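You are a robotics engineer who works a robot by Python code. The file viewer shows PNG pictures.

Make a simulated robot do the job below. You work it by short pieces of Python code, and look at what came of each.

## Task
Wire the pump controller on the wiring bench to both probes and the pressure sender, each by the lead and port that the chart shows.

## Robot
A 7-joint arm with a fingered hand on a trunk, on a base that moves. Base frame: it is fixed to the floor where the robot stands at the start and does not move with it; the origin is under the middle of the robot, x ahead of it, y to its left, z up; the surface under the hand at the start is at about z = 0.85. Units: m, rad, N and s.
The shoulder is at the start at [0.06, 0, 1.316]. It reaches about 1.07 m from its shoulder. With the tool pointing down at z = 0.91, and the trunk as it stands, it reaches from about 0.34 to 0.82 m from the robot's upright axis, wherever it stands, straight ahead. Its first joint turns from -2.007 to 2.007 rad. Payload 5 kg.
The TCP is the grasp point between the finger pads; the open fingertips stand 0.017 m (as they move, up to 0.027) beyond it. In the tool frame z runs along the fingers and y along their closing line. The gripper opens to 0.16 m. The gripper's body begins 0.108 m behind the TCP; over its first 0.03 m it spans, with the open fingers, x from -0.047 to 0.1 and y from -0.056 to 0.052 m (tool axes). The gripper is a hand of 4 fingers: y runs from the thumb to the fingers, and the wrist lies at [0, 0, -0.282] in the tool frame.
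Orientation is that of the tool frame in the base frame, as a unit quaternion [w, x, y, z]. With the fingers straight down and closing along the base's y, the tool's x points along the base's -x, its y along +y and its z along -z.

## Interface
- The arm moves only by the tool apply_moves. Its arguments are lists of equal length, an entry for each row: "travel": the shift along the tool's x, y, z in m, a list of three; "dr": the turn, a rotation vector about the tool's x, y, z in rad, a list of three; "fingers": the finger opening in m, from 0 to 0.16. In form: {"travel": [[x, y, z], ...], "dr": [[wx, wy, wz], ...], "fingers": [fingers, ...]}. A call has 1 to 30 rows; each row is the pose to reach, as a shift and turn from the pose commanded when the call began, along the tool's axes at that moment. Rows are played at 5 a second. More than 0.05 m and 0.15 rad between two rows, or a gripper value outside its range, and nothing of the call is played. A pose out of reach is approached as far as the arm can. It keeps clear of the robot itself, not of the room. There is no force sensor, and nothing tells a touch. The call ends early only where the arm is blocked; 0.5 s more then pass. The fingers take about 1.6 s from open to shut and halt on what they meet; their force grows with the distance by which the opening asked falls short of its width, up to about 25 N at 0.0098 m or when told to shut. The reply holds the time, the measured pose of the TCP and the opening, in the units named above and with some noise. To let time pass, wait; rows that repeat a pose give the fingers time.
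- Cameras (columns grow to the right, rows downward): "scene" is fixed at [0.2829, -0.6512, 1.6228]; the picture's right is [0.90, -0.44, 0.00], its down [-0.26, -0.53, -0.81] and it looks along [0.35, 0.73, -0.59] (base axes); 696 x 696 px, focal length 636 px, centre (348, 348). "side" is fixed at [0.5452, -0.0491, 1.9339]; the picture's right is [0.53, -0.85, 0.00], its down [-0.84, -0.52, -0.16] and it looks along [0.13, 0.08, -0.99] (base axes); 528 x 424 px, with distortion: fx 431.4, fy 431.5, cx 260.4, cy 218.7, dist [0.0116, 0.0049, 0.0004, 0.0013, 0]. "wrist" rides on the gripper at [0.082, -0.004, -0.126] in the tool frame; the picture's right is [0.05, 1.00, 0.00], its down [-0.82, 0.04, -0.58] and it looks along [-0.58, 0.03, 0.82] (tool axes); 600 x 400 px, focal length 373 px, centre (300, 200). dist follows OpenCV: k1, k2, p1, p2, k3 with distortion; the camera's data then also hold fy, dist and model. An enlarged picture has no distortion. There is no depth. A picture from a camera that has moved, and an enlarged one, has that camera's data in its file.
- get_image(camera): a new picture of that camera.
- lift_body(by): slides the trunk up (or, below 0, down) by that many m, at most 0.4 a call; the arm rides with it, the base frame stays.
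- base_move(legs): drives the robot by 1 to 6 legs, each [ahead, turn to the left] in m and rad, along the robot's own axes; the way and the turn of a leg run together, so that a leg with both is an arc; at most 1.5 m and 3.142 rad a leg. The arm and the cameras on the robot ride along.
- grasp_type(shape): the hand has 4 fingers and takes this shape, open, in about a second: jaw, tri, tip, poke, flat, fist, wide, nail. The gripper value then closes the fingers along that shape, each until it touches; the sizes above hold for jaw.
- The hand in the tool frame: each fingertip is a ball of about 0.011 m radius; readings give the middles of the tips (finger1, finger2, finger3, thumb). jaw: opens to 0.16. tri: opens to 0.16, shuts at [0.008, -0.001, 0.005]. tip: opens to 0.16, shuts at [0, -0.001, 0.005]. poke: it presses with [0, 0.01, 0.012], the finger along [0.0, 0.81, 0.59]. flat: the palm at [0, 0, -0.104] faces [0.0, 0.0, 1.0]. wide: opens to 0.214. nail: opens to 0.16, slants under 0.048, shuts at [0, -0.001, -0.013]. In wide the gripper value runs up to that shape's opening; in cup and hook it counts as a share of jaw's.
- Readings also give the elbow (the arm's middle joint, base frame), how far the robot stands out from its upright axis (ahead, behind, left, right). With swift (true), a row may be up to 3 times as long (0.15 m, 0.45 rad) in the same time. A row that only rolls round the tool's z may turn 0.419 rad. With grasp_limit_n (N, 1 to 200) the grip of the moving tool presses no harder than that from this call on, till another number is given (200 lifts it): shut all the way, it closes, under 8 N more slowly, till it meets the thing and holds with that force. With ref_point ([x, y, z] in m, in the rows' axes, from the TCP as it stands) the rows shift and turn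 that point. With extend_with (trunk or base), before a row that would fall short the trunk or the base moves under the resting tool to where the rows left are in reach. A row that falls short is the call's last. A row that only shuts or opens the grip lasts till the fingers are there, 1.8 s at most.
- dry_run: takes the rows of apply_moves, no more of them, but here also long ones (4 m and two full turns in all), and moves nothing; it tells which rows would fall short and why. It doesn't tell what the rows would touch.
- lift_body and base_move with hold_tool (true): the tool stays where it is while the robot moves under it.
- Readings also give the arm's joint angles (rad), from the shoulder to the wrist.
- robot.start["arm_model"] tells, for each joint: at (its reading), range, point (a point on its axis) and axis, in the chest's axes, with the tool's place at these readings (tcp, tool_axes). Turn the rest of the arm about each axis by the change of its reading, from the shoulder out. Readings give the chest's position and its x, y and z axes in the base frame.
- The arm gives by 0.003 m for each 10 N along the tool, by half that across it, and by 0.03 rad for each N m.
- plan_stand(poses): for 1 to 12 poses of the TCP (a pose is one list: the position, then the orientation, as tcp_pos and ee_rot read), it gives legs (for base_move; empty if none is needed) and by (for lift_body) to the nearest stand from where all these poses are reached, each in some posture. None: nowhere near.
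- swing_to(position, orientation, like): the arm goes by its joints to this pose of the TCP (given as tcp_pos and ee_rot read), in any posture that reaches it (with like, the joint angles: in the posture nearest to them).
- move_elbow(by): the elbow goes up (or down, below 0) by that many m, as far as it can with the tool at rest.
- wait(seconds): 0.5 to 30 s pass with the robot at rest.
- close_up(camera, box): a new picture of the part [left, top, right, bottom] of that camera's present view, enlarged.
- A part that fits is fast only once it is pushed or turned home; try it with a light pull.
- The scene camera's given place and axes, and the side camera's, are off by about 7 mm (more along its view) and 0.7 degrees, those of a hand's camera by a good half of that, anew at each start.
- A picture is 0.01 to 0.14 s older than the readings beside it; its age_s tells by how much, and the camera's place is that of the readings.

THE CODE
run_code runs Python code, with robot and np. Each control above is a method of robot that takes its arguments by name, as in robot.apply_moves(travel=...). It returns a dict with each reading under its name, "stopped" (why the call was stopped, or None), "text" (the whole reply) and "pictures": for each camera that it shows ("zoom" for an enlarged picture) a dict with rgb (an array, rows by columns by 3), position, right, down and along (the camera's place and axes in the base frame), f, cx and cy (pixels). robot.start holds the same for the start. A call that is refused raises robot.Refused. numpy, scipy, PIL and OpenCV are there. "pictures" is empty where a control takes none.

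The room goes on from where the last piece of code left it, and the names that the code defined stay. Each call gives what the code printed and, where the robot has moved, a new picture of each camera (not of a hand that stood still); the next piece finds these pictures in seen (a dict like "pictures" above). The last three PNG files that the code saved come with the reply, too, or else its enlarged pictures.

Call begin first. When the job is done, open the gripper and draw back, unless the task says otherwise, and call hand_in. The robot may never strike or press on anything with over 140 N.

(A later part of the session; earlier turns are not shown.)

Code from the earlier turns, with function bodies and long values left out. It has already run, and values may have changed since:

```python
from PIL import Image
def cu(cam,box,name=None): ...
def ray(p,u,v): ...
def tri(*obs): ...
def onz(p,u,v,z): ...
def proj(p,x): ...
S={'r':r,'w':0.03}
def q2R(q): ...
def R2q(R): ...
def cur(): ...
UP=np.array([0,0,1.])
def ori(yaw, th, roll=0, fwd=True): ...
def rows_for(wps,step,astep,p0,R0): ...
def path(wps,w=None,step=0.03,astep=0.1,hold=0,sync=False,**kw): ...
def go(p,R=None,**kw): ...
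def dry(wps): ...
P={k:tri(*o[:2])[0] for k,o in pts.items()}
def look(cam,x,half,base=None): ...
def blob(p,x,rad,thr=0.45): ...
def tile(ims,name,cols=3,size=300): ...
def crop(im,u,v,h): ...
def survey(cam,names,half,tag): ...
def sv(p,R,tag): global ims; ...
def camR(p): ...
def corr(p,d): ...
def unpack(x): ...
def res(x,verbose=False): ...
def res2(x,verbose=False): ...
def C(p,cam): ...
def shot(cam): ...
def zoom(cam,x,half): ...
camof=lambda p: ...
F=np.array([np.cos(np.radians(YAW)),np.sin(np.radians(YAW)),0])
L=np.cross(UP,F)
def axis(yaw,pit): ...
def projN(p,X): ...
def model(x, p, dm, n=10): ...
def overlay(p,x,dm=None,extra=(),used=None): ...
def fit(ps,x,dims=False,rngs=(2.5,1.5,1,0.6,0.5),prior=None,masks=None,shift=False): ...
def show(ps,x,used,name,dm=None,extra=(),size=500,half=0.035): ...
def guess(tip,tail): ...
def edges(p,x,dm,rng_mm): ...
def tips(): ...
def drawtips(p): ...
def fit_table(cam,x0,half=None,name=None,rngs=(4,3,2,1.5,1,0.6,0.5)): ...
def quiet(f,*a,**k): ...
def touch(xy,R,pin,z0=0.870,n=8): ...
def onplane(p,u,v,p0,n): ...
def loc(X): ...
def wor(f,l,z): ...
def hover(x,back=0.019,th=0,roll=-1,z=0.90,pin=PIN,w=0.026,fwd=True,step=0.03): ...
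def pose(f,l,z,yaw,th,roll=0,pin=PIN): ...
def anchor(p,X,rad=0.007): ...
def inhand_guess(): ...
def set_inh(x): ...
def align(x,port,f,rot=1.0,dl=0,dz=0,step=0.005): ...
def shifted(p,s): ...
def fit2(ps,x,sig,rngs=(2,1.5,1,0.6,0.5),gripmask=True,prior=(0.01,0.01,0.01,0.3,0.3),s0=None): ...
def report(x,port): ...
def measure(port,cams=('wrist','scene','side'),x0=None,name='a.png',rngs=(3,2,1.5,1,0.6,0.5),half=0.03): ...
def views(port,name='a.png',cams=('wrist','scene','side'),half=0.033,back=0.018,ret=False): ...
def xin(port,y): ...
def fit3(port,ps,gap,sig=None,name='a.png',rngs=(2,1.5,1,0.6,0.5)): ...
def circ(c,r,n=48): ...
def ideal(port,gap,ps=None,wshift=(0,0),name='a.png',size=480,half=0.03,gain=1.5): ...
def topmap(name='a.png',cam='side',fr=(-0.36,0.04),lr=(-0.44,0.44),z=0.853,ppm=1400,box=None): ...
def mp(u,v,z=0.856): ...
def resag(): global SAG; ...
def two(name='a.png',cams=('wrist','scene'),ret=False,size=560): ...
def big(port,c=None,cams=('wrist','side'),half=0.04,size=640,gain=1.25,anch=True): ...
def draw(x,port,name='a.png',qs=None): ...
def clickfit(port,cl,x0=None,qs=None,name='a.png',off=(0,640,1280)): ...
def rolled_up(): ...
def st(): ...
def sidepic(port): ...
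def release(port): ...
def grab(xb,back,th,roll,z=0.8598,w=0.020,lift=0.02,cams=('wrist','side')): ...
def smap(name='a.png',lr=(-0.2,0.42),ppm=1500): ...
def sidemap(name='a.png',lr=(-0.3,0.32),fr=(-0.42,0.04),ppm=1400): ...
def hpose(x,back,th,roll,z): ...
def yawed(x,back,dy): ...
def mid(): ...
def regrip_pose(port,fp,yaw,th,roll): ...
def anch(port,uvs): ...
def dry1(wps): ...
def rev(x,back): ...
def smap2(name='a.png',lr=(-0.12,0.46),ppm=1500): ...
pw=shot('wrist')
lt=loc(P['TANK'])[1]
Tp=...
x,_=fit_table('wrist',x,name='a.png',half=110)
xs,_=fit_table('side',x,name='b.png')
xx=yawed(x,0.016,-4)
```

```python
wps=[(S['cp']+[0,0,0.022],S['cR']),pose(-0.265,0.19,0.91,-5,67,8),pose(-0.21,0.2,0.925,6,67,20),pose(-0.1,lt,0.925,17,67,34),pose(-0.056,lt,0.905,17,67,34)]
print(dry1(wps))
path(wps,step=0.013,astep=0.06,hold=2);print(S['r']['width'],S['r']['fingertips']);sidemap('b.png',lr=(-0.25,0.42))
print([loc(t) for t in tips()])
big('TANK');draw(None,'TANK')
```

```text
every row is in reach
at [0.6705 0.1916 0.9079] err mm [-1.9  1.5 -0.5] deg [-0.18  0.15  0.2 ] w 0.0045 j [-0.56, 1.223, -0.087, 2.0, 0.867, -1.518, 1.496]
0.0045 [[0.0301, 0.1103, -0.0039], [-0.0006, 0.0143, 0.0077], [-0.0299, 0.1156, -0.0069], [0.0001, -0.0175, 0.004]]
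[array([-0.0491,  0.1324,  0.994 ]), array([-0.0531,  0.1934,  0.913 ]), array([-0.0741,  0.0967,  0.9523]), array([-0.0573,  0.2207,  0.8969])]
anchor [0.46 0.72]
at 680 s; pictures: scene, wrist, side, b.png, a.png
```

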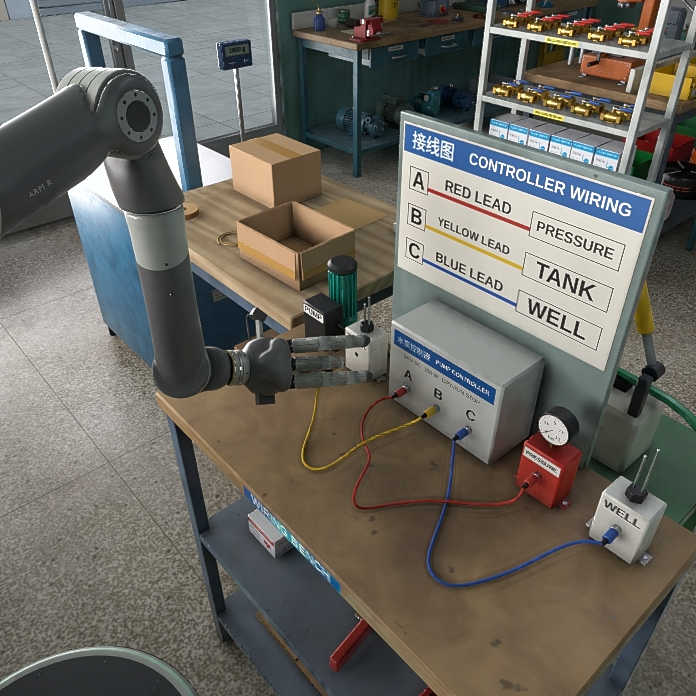

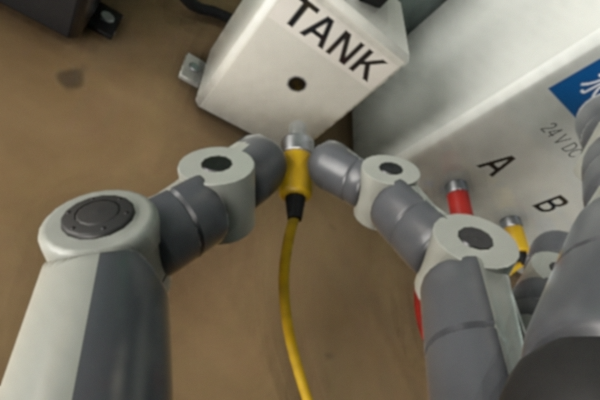

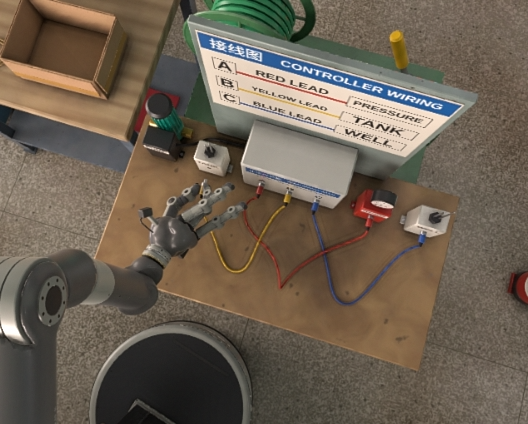

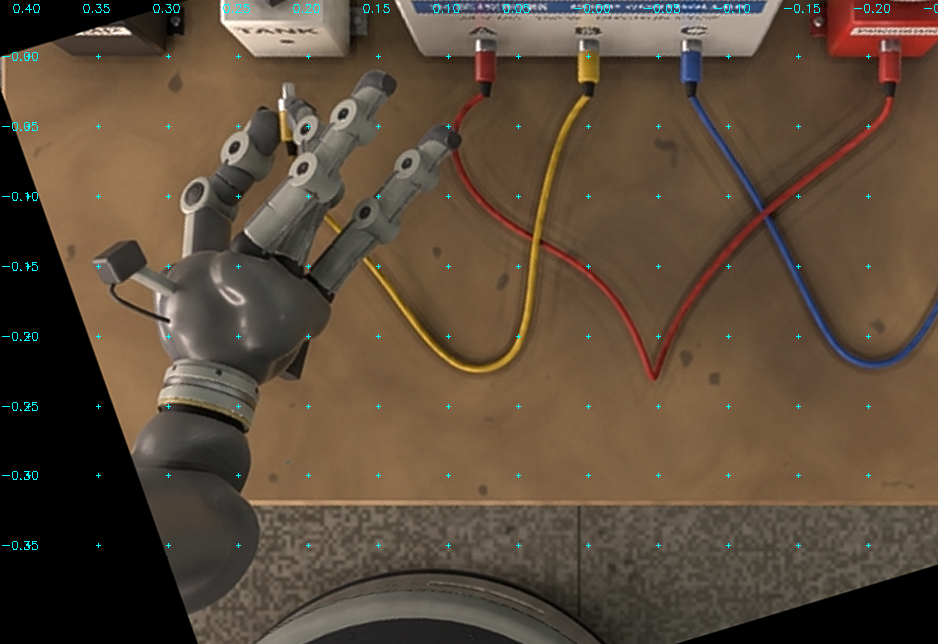

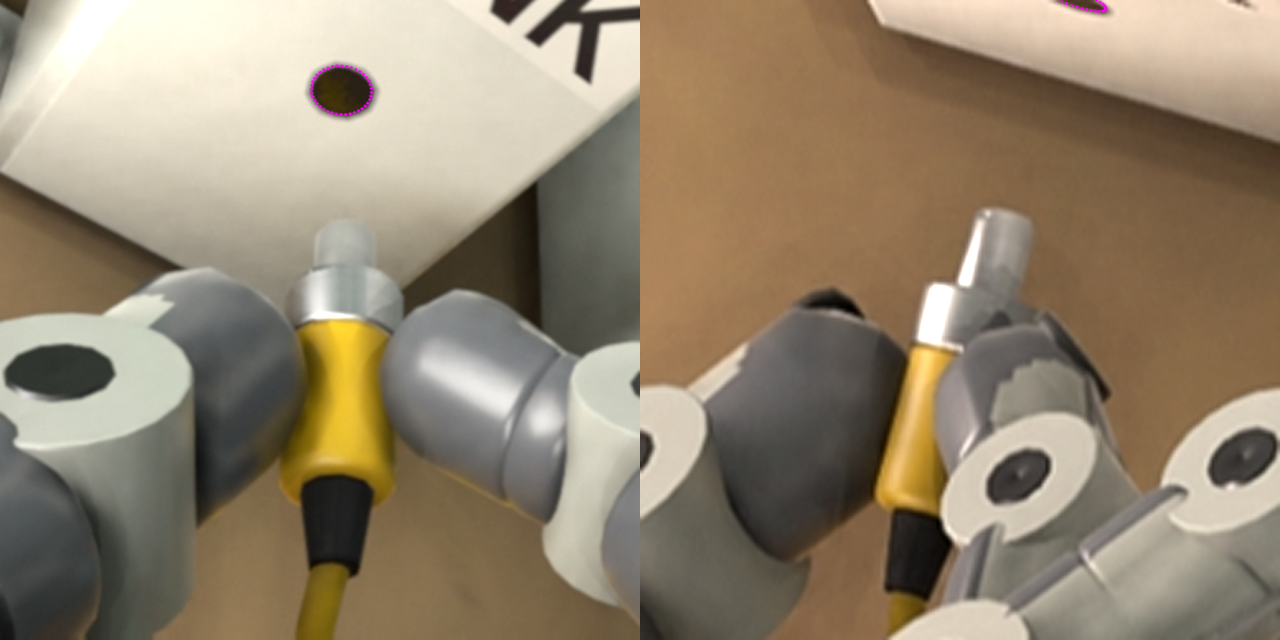

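```python
x0=np.r_[tips()[[1,3]].mean(0)+0.016*F-0.006*UP,np.radians(15),0]
x=clickfit('TANK',[[(346,219),(345,265),(344,320),(337,477),(334,576)],[(1005,212),(981,290),(964,353),(921,515),(908,594)]],x0=x0,name='b.png')
align(x,'TANK',-0.011);print([loc(t) for t in tips()])
big('TANK');draw(None,'TANK')
```

```text
res mm [-0.1 -0.5 -0.1  0.1 -0.2 -0.2  0.1 -0.   0.1  0.9  0.  -0.6  0.2  0.2
  0.3  0.1  0.3 -0.3 -0.8  0.1]
tip f,l,z mm [-28.86  -0.71   2.31] yaw 3.1 pitch 1.4
at [0.6887 0.1983 0.9056] err mm [-0.5  1.3 -1.2] deg [0.13 0.3  0.1 ] w 0.0045 j [-0.567, 1.215, -0.075, 1.936, 0.901, -1.401, 1.405]
[array([-0.0318,  0.1331,  0.991 ]), array([-0.0344,  0.1947,  0.9104]), array([-0.0598,  0.0991,  0.9498]), array([-0.0375,  0.2223,  0.8945])]
anchor [-0.24  0.53]
at 681 s; pictures: scene, wrist, side, b.png, a.png
```

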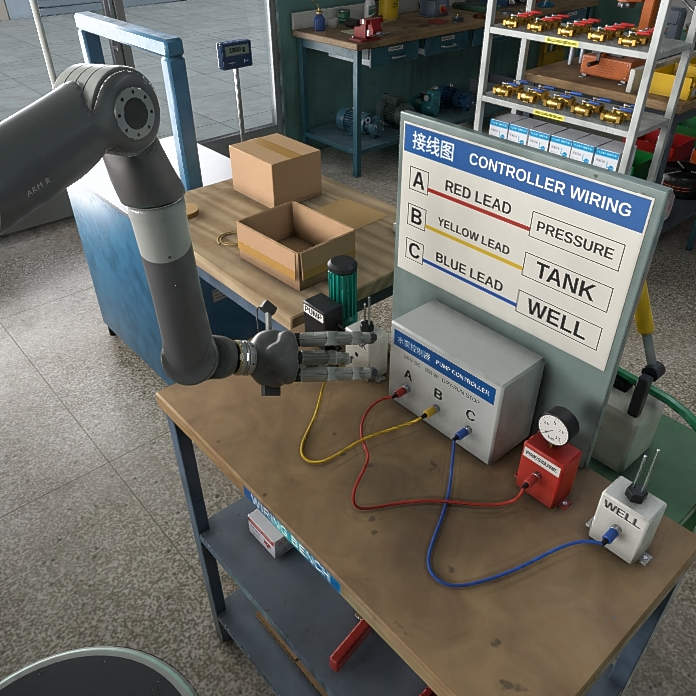

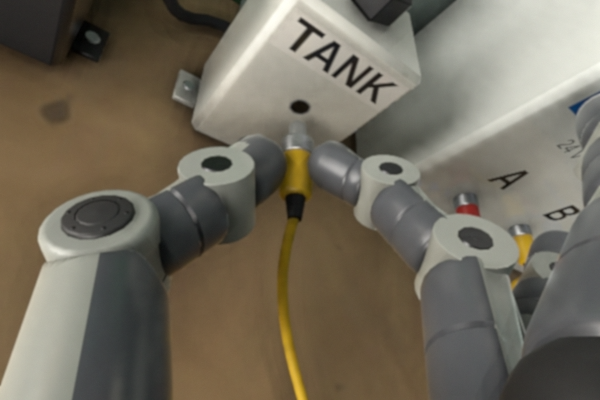

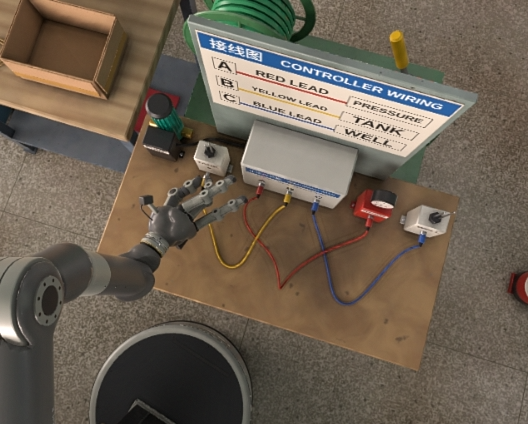

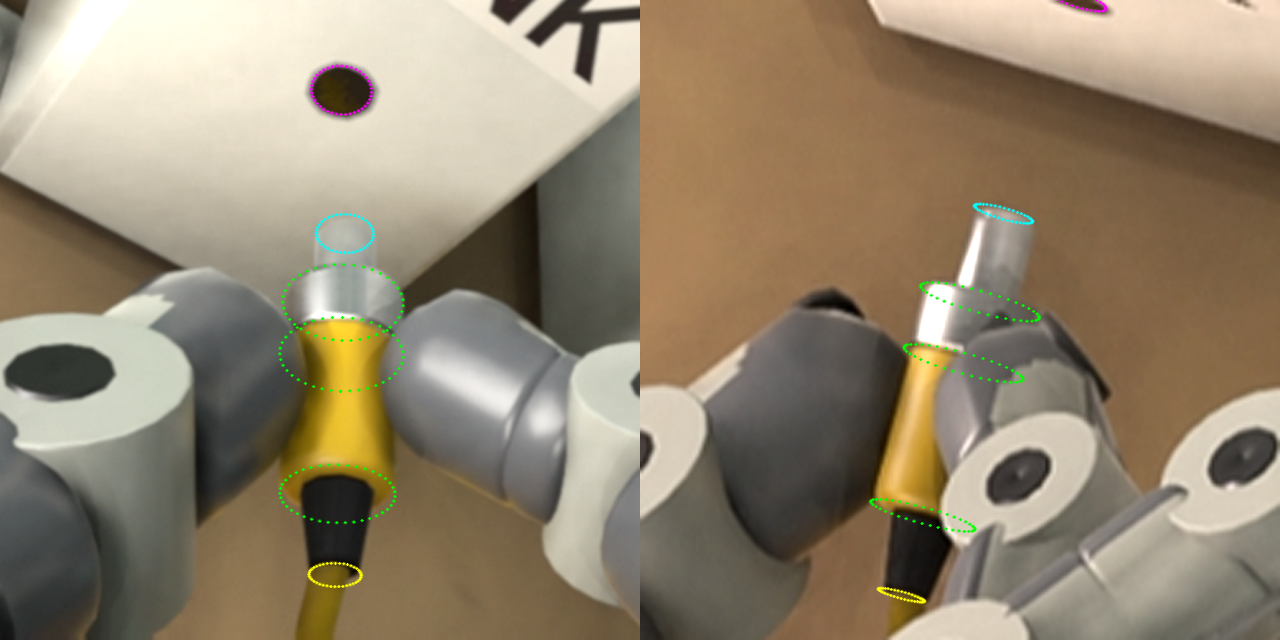

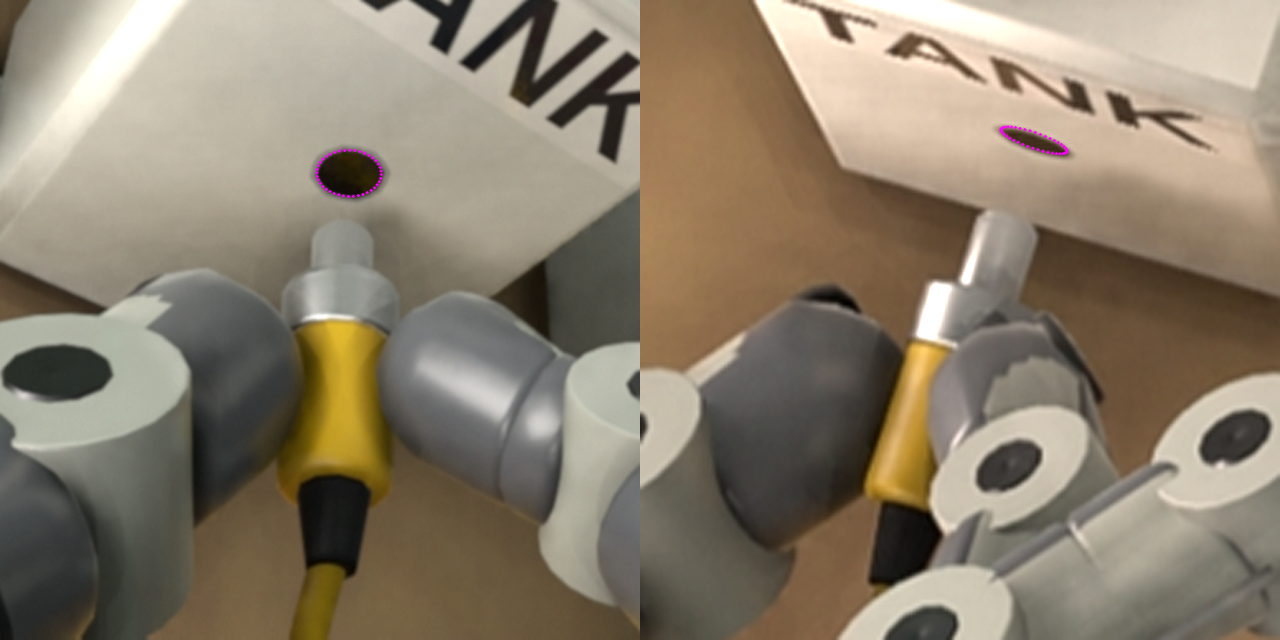

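```python
x=clickfit('TANK',[[(343,220),(342,265),(341,320),(334,477),(331,576)],[(1009,215),(981,290),(961,352),(908,507),(891,587)]],name='b.png')
align(x,'TANK',-0.003,step=0.002)
big('TANK',anch=False,c=P['TANK']-0.014*F,half=0.03);draw(None,'TANK')
```

```text
res mm [-0.1 -0.5 -0.1  0.1 -0.2 -0.1  0.1 -0.   0.1  0.9  0.1 -0.6  0.2  0.1
  0.2 -0.1  0.4 -0.1 -0.9  0.1]
tip f,l,z mm [-9.71  0.27 -0.82] yaw -0.0 pitch -0.3
at [0.6947 0.1992 0.9046] err mm [-1.   0.7 -2.9] deg [-0.14  0.04  0.21] w 0.0045 j [-0.567, 1.223, -0.079, 1.915, 0.901, -1.396, 1.395]
at 683 s; pictures: scene, wrist, side, b.png, a.png
```

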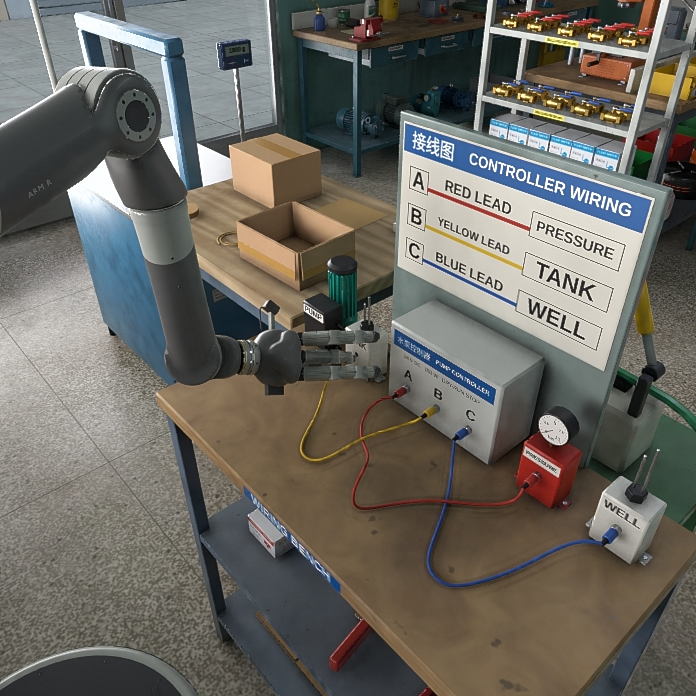

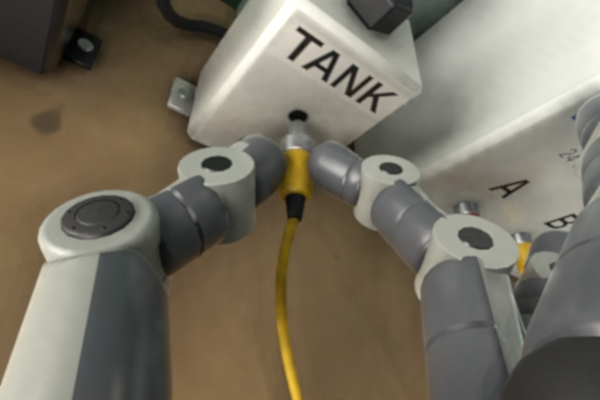

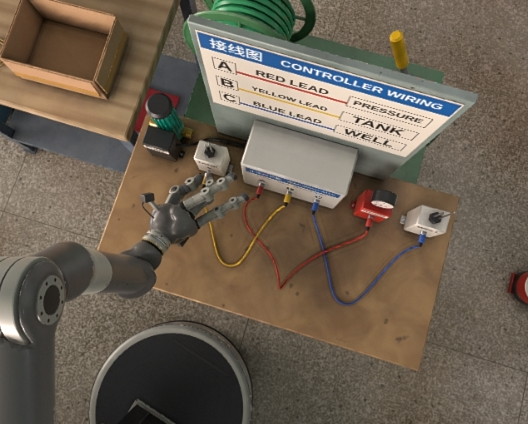

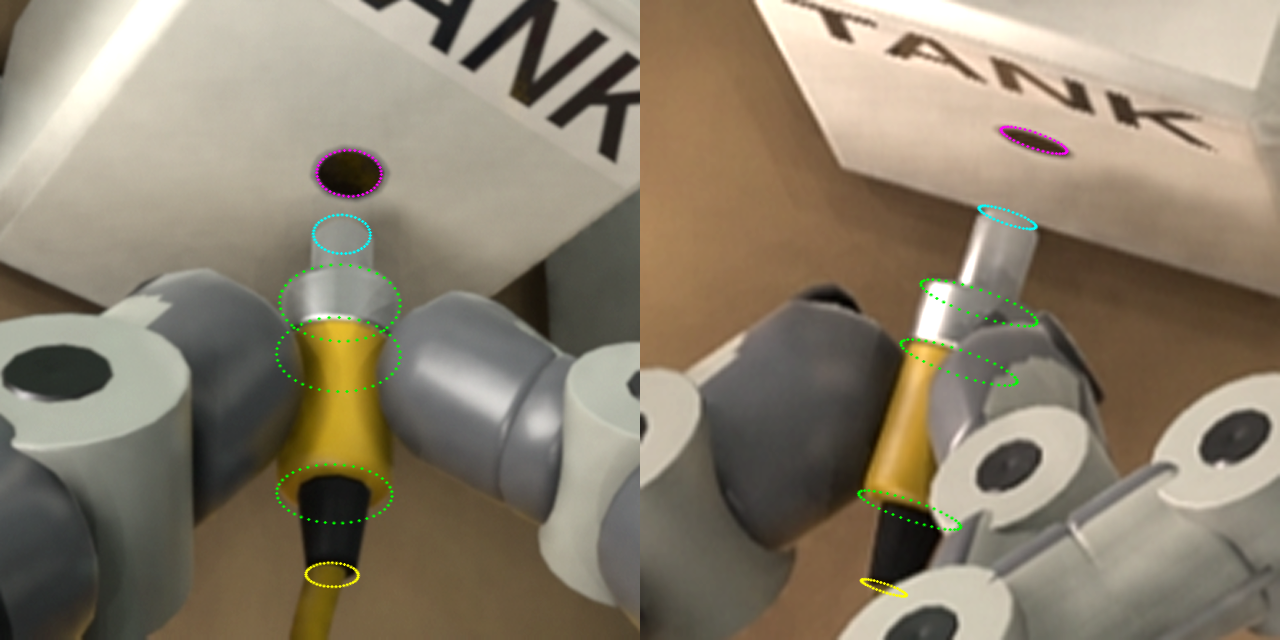

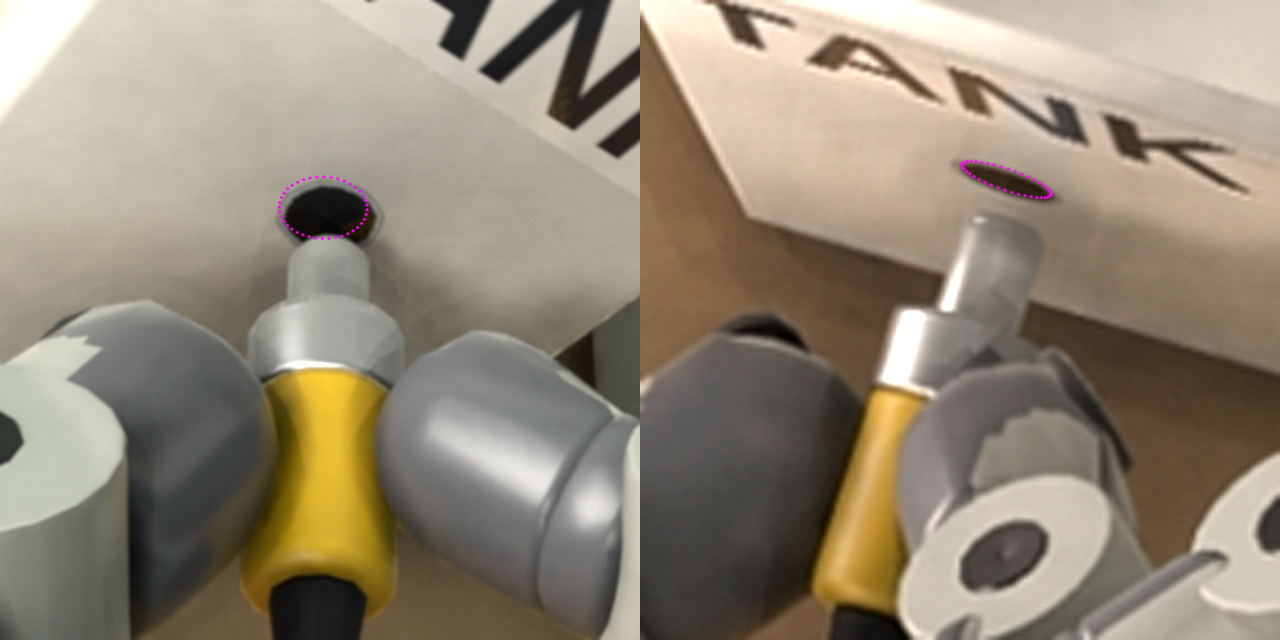

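```python
print(rolled_up()@np.array([F,L,UP]).T)
go(S['cp']+0.002*rolled_up()+0.001*F,step=0.001,hold=3);st()
big('TANK',anch=False,c=P['TANK']-0.014*F,half=0.03);draw(None,'TANK')
```

```text
[-0.      0.5589  0.8293]
at [0.696  0.2013 0.9074] err mm [-0.4  1.5 -1.7] deg [-0.14  0.04  0.21] w 0.0045 j [-0.567, 1.22, -0.079, 1.915, 0.901, -1.393, 1.391]
tcp [-0.0333  0.2097  0.9074] cmd [-0.0333  0.2081  0.9091] defl f mm 0.0 w 0.0045
at 684 s; pictures: scene, wrist, side, a.png
```

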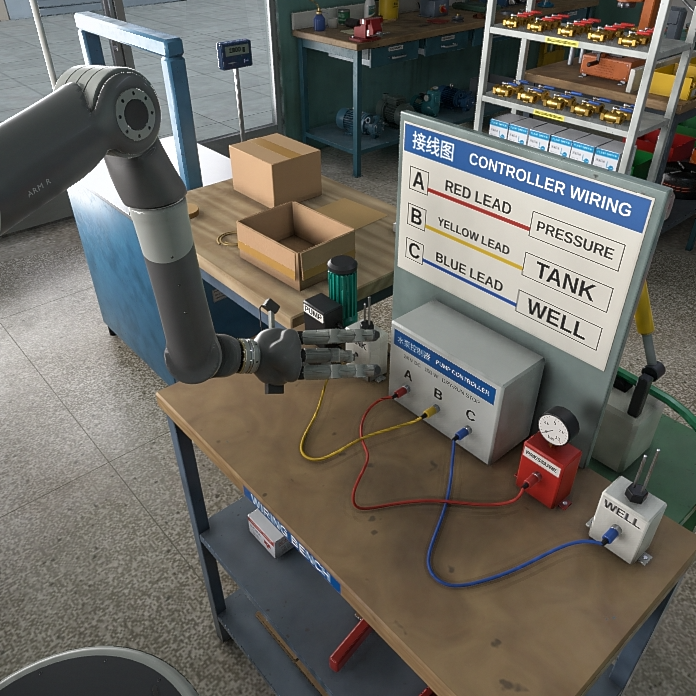

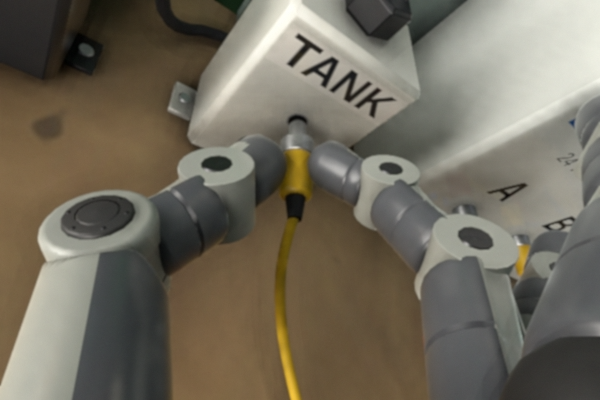

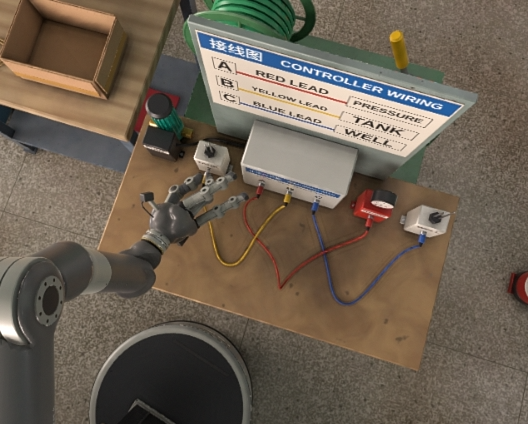

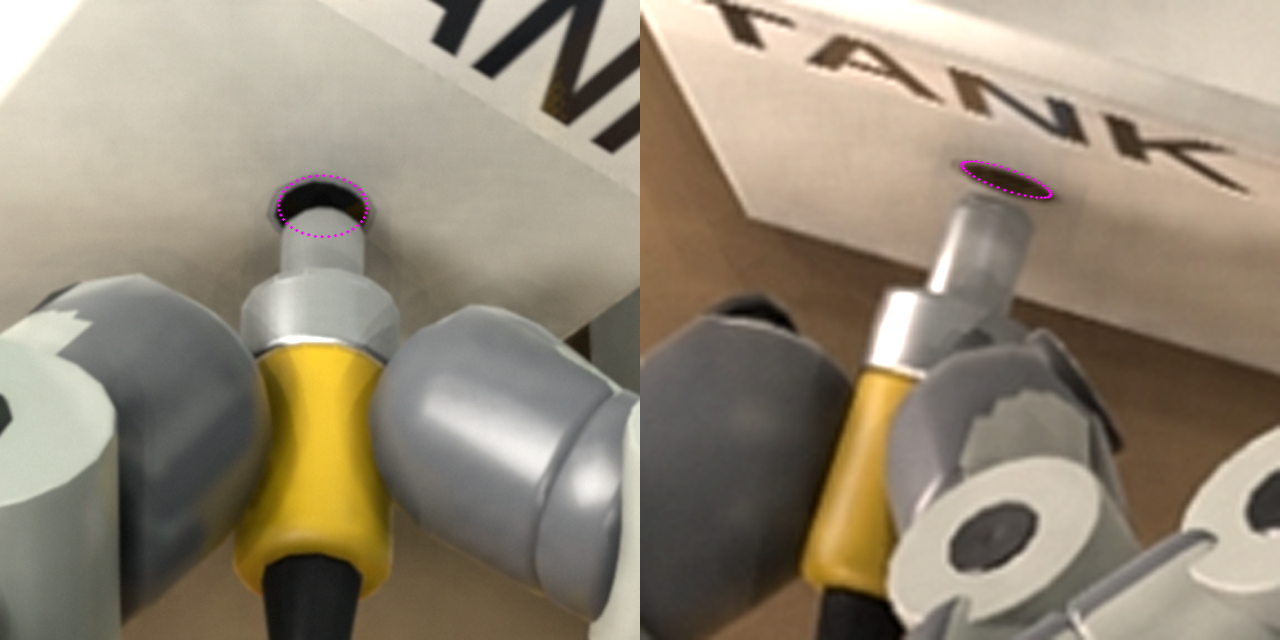

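```python
go(S['cp']+0.005*F+0.0002*L,step=0.001,hold=2);st()
big('TANK',anch=False,c=P['TANK']-0.014*F,half=0.03);draw(None,'TANK')
```

```text
at [0.7004 0.2022 0.9071] err mm [-0.8  0.9 -2. ] deg [-0.14  0.04  0.21] w 0.0 j [-0.565, 1.22, -0.079, 1.902, 0.895, -1.379, 1.381]
tcp [-0.0289  0.2094  0.9071] cmd [-0.0283  0.2083  0.9091] defl f mm 0.5 w 0.0
at 686 s; pictures: scene, wrist, side, a.png
```

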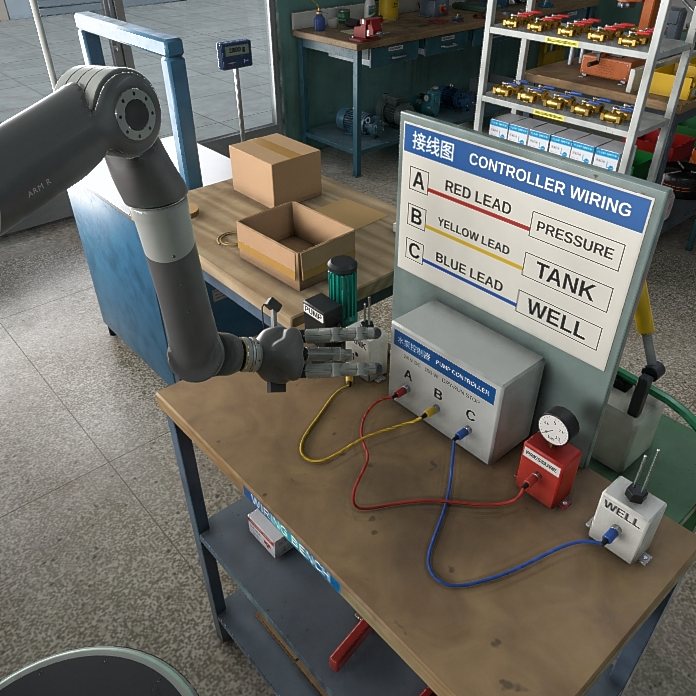

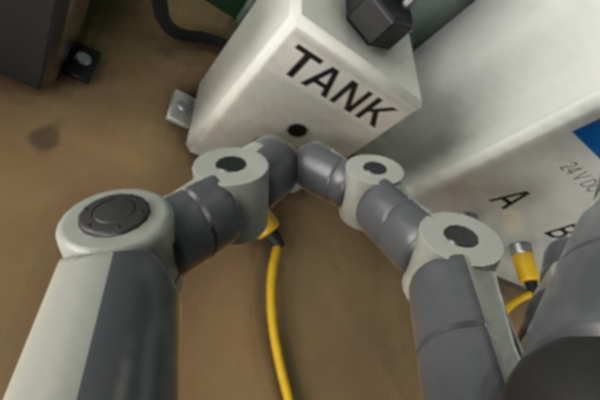

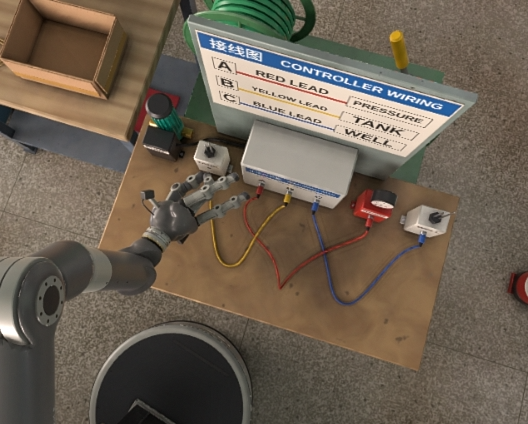

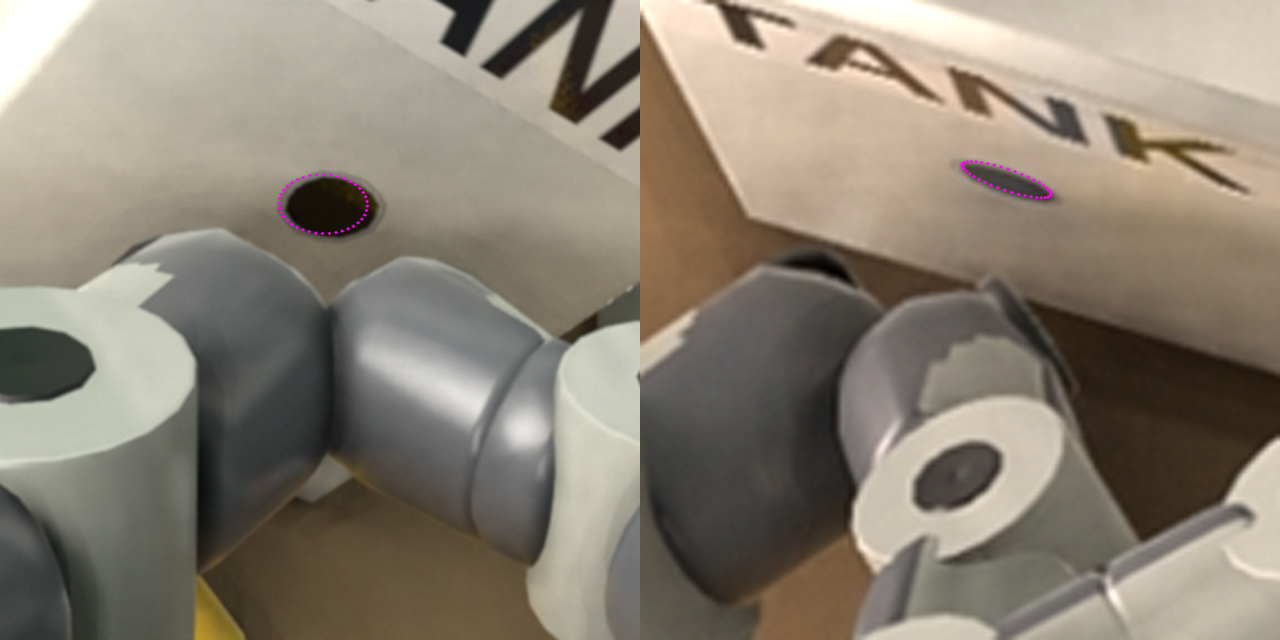

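```python
path([(S['cp']-0.04*F+0.025*UP,S['cR']),pose(-0.13,0.2,0.96,15,60,12)],step=0.012,w=0.02,hold=2)
sidemap('b.png',lr=(-0.1,0.42));
ps=zoom('scene',wor(-0.03,0.2,0.86),58);Image.fromarray(ps['rgb']).save('a.png')
```

```text
at [0.6015 0.1669 0.9652] err mm [-1.4  2.5  1.4] deg [0.05 0.27 0.26] w 0.0209 j [-0.403, 0.935, 0.007, 2.328, 0.646, -1.389, 1.756]
at 689 s; pictures: scene, wrist, side, b.png, a.png
```

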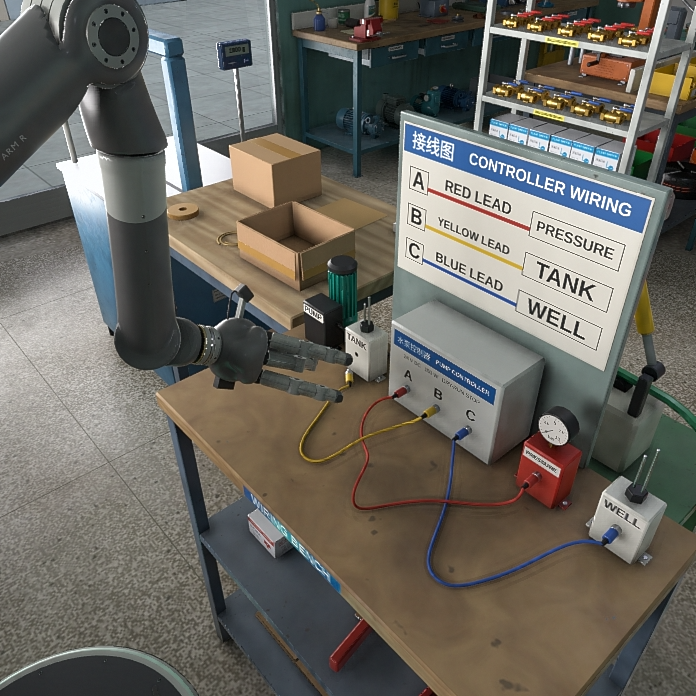

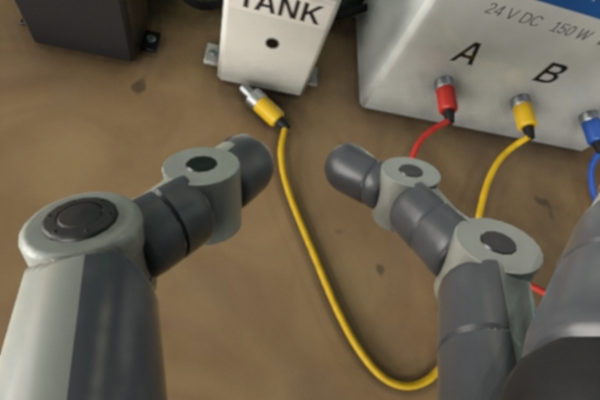

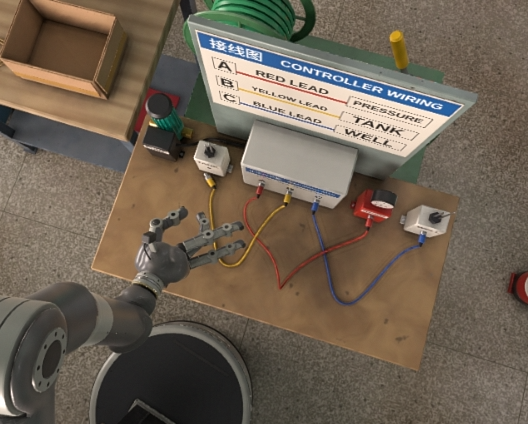

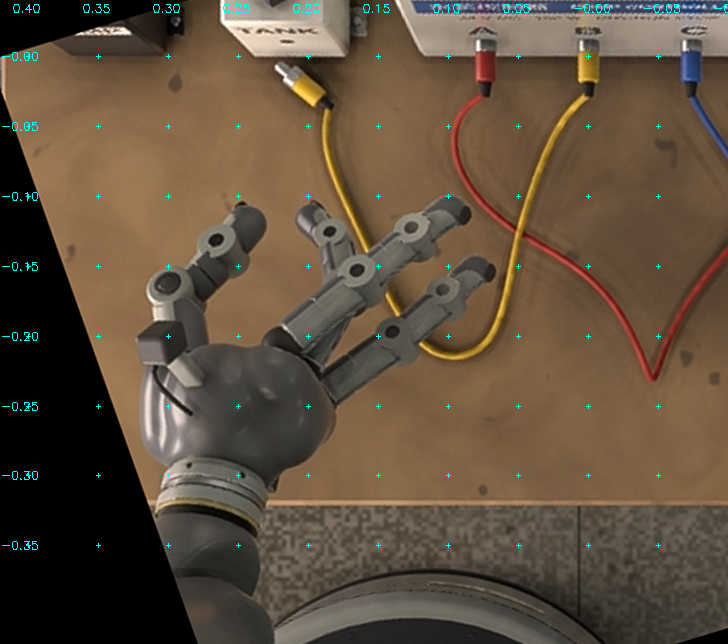

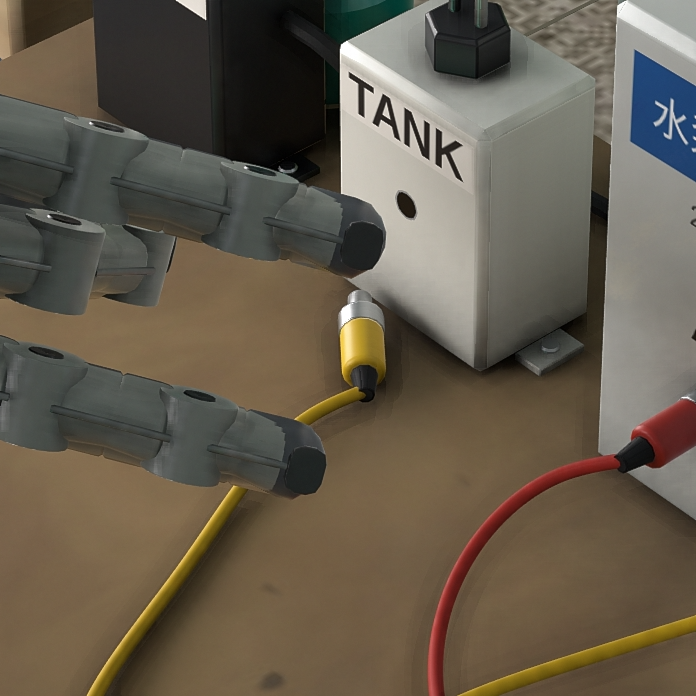

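```python
y2=guess(mp(278,65),mp(331,108));y2,_=fit_table('side',y2,name='a.png');print(loc(y2[:3]))
y2w,_=fit_table('wrist',y2,name='b.png',half=100);print(loc(y2w[:3]))
c=loc(y2[:3]-0.019*axis(y2[3],0));print(c)
W1=[pose(-0.2,0.2,0.98,15,0,0),pose(-0.2,0.2,0.98,115,0,0),pose(-0.2,0.2,0.98,220,0,-1)]
print(dry1(W1))
for th in (-20,-30):
    W2=[pose(-0.1,0.2,0.94,220,th,-1),pose(c[0],c[1],0.91,220,th,-1),pose(c[0],c[1],0.867,220,th,-1)]
    dry(W1+W2)
```

```text
side [0.7144 0.209  0.856 ] 66.4 used 0.69
[-0.0136  0.2124  0.856 ]
wrist [0.7164 0.2081 0.856 ] 62.4 used 0.68
[-0.0119  0.211   0.856 ]
[-0.0255  0.1976  0.856 ]
every row is in reach
every row is in reach
fingertips at the last pose, as now bent (base frame): [[0.6, 0.265, 0.872], [0.693, 0.209, 0.865], [0.643, 0.302, 0.893], [0.721, 0.175, 0.868]]
every row is in reach
fingertips at the last pose, as now bent (base frame): [[0.6, 0.265, 0.866], [0.693, 0.209, 0.865], [0.639, 0.298, 0.897], [0.721, 0.175, 0.868]]
at 689 s; pictures: scene, wrist, side, a.png, b.png
```

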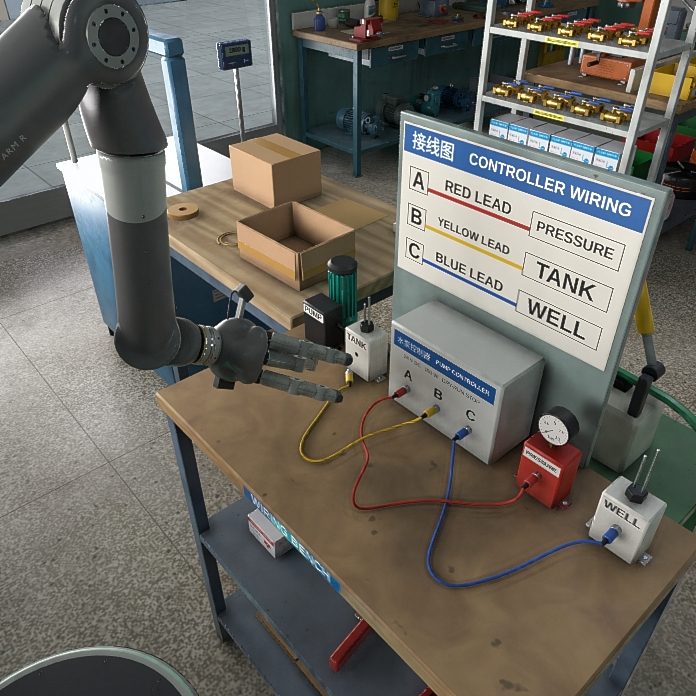

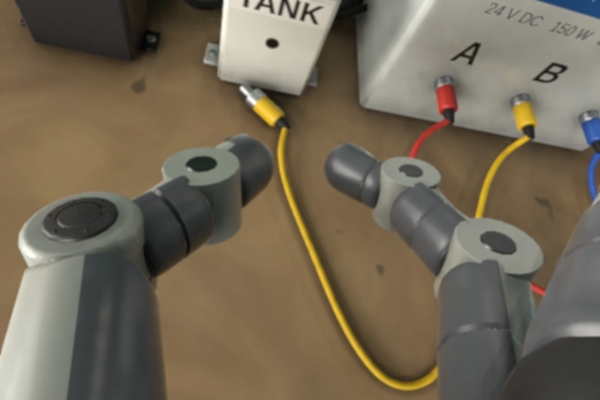

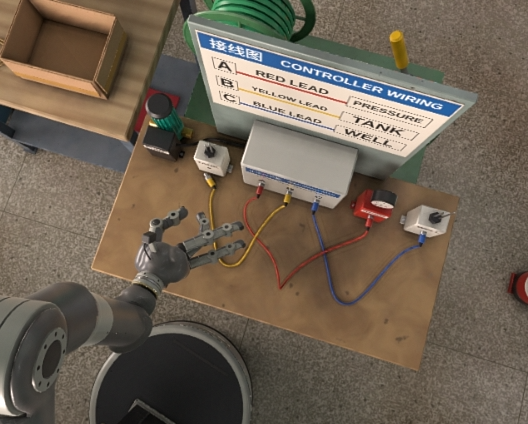

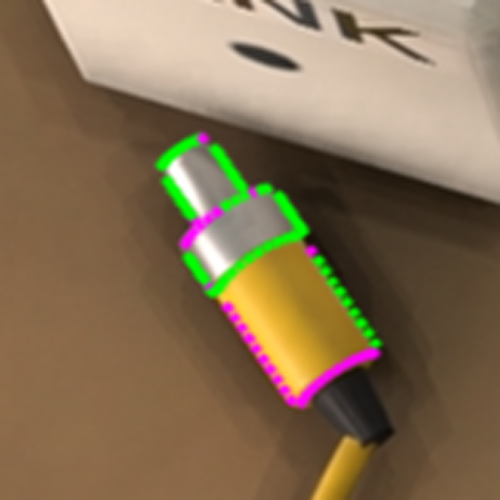

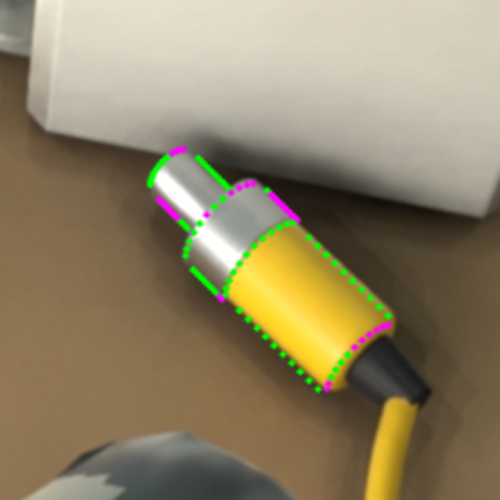

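```python
go(S['cp'],w=0.004,hold=1)
path(W1,step=0.03,astep=0.14)
path([pose(-0.1,0.2,0.93,222,-25,-1),pose(-0.05,0.195,0.895,222,-25,-1)],step=0.02,astep=0.08,hold=1)
resag();print([loc(t) for t in tips()],S['r']['elbow'])
path([pose(-0.0255,0.1985,0.884,222,-25,-1)],step=0.005,hold=2);print([loc(t) for t in tips()])
two('a.png',cams=('wrist','scene'))
```

```text
at [0.6016 0.1667 0.9651] err mm [-1.3  2.3  1.3] deg [-0.03  0.23 -0.05] w 0.0026 j [-0.403, 0.935, 0.005, 2.327, 0.646, -1.389, 1.754]
at [0.5376 0.1496 0.9857] err mm [-0.7  1.  -0.2] deg [0.13 0.05 0.24] w 0.0033 j [0.096, 0.71, 0.49, 1.962, -0.777, 0.709, -1.662]
at [0.6812 0.1847 0.8995] err mm [-1.8  3.4 -1. ] deg [-0.09  0.2   0.3 ] w 0.0033 j [0.117, 1.002, 0.4, 1.751, -0.846, 0.119, -1.492]
sag [-0.8  1.5 -0.5]
[array([-0.1326,  0.2868,  0.8919]), array([-0.0553,  0.2092,  0.8927]), array([-0.0835,  0.3117,  0.9157]), array([-0.0424,  0.1849,  0.8971])] [0.4022, -0.0266, 1.4781]
at [0.7029 0.1933 0.8871] err mm [-2.3  2.8 -2.4] deg [-0.09  0.2   0.3 ] w 0.0033 j [0.122, 1.07, 0.433, 1.655, -0.862, 0.178, -1.534]
[array([-0.1094,  0.2895,  0.8795]), array([-0.0321,  0.2119,  0.8803]), array([-0.0603,  0.3144,  0.9033]), array([-0.0193,  0.1876,  0.8847])]
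at 702 s; pictures: scene, wrist, side, a.png
```

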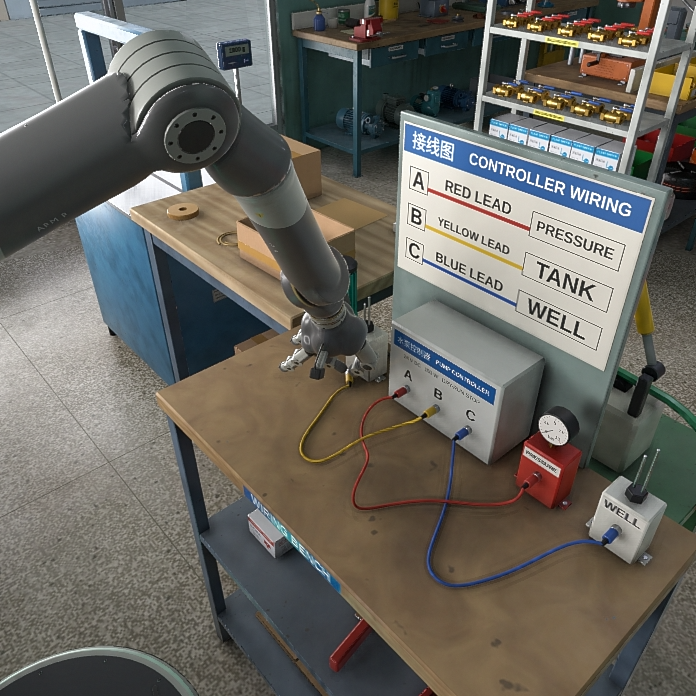

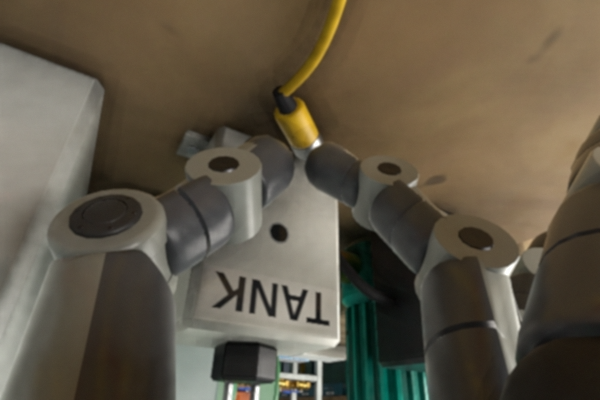

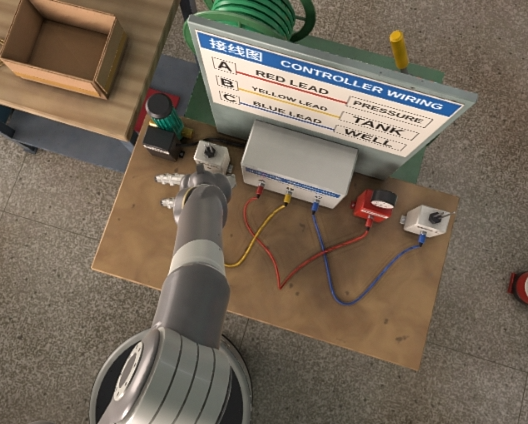

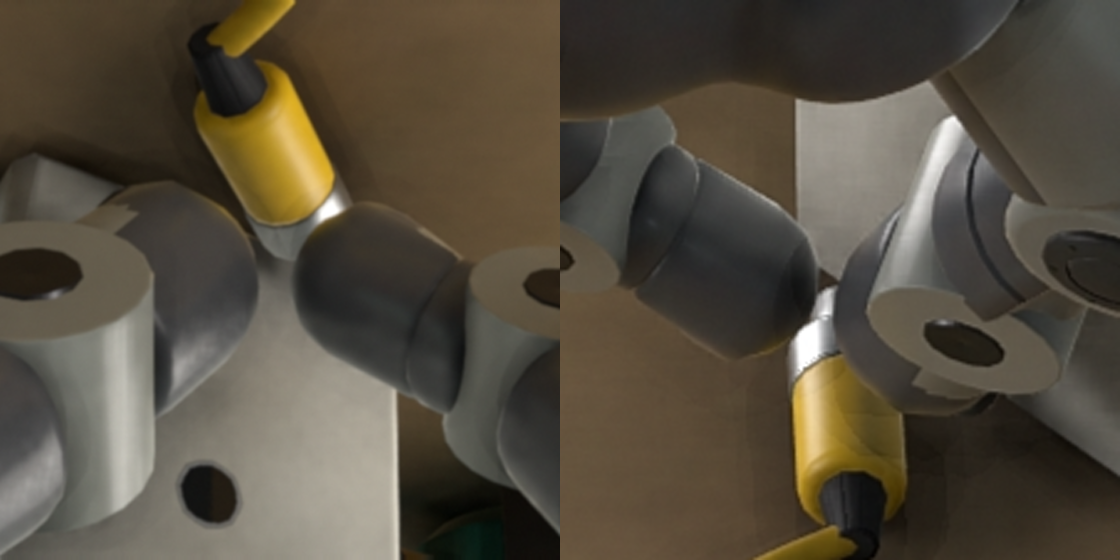

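```python
path([pose(-0.0255,0.1975,0.876,222,-25,3),pose(-0.0255,0.1975,0.8672,222,-25,3)],step=0.002,hold=2);print([loc(t) for t in tips()],S['r']['width'])
i0=two(ret=True)
path([pose(-0.07,0.19,0.8672,222,-25,3)],step=0.004,hold=2);print([loc(t) for t in tips()],S['r']['width'])
i1=two(ret=True);tile([i0[0],i1[0],i0[1],i1[1]],'a.png',2,480)
```

```text
at [0.7048 0.1902 0.8732] err mm [-0.8  0.9  0.5] deg [-0.02 -0.18  0.18] w 0.0038 j [0.225, 1.152, 0.543, 1.606, -0.869, 0.241, -1.639]
[array([-0.1083,  0.2864,  0.8731]), array([-0.0309,  0.2102,  0.8668]), array([-0.0585,  0.3097,  0.8972]), array([-0.0183,  0.1842,  0.8698])] 0.0038
at [0.6648 0.1716 0.8715] err mm [ 0.2  1.  -1.2] deg [-0.14 -0.23  0.27] w 0.0036 j [0.215, 1.075, 0.461, 1.761, -0.852, 0.101, -1.55]
[array([-0.1519,  0.2787,  0.8712]), array([-0.075 ,  0.2013,  0.8669]), array([-0.1021,  0.3021,  0.8952]), array([-0.0618,  0.1766,  0.8681])] 0.0036
at 708 s; pictures: scene, wrist, side, a.png
```

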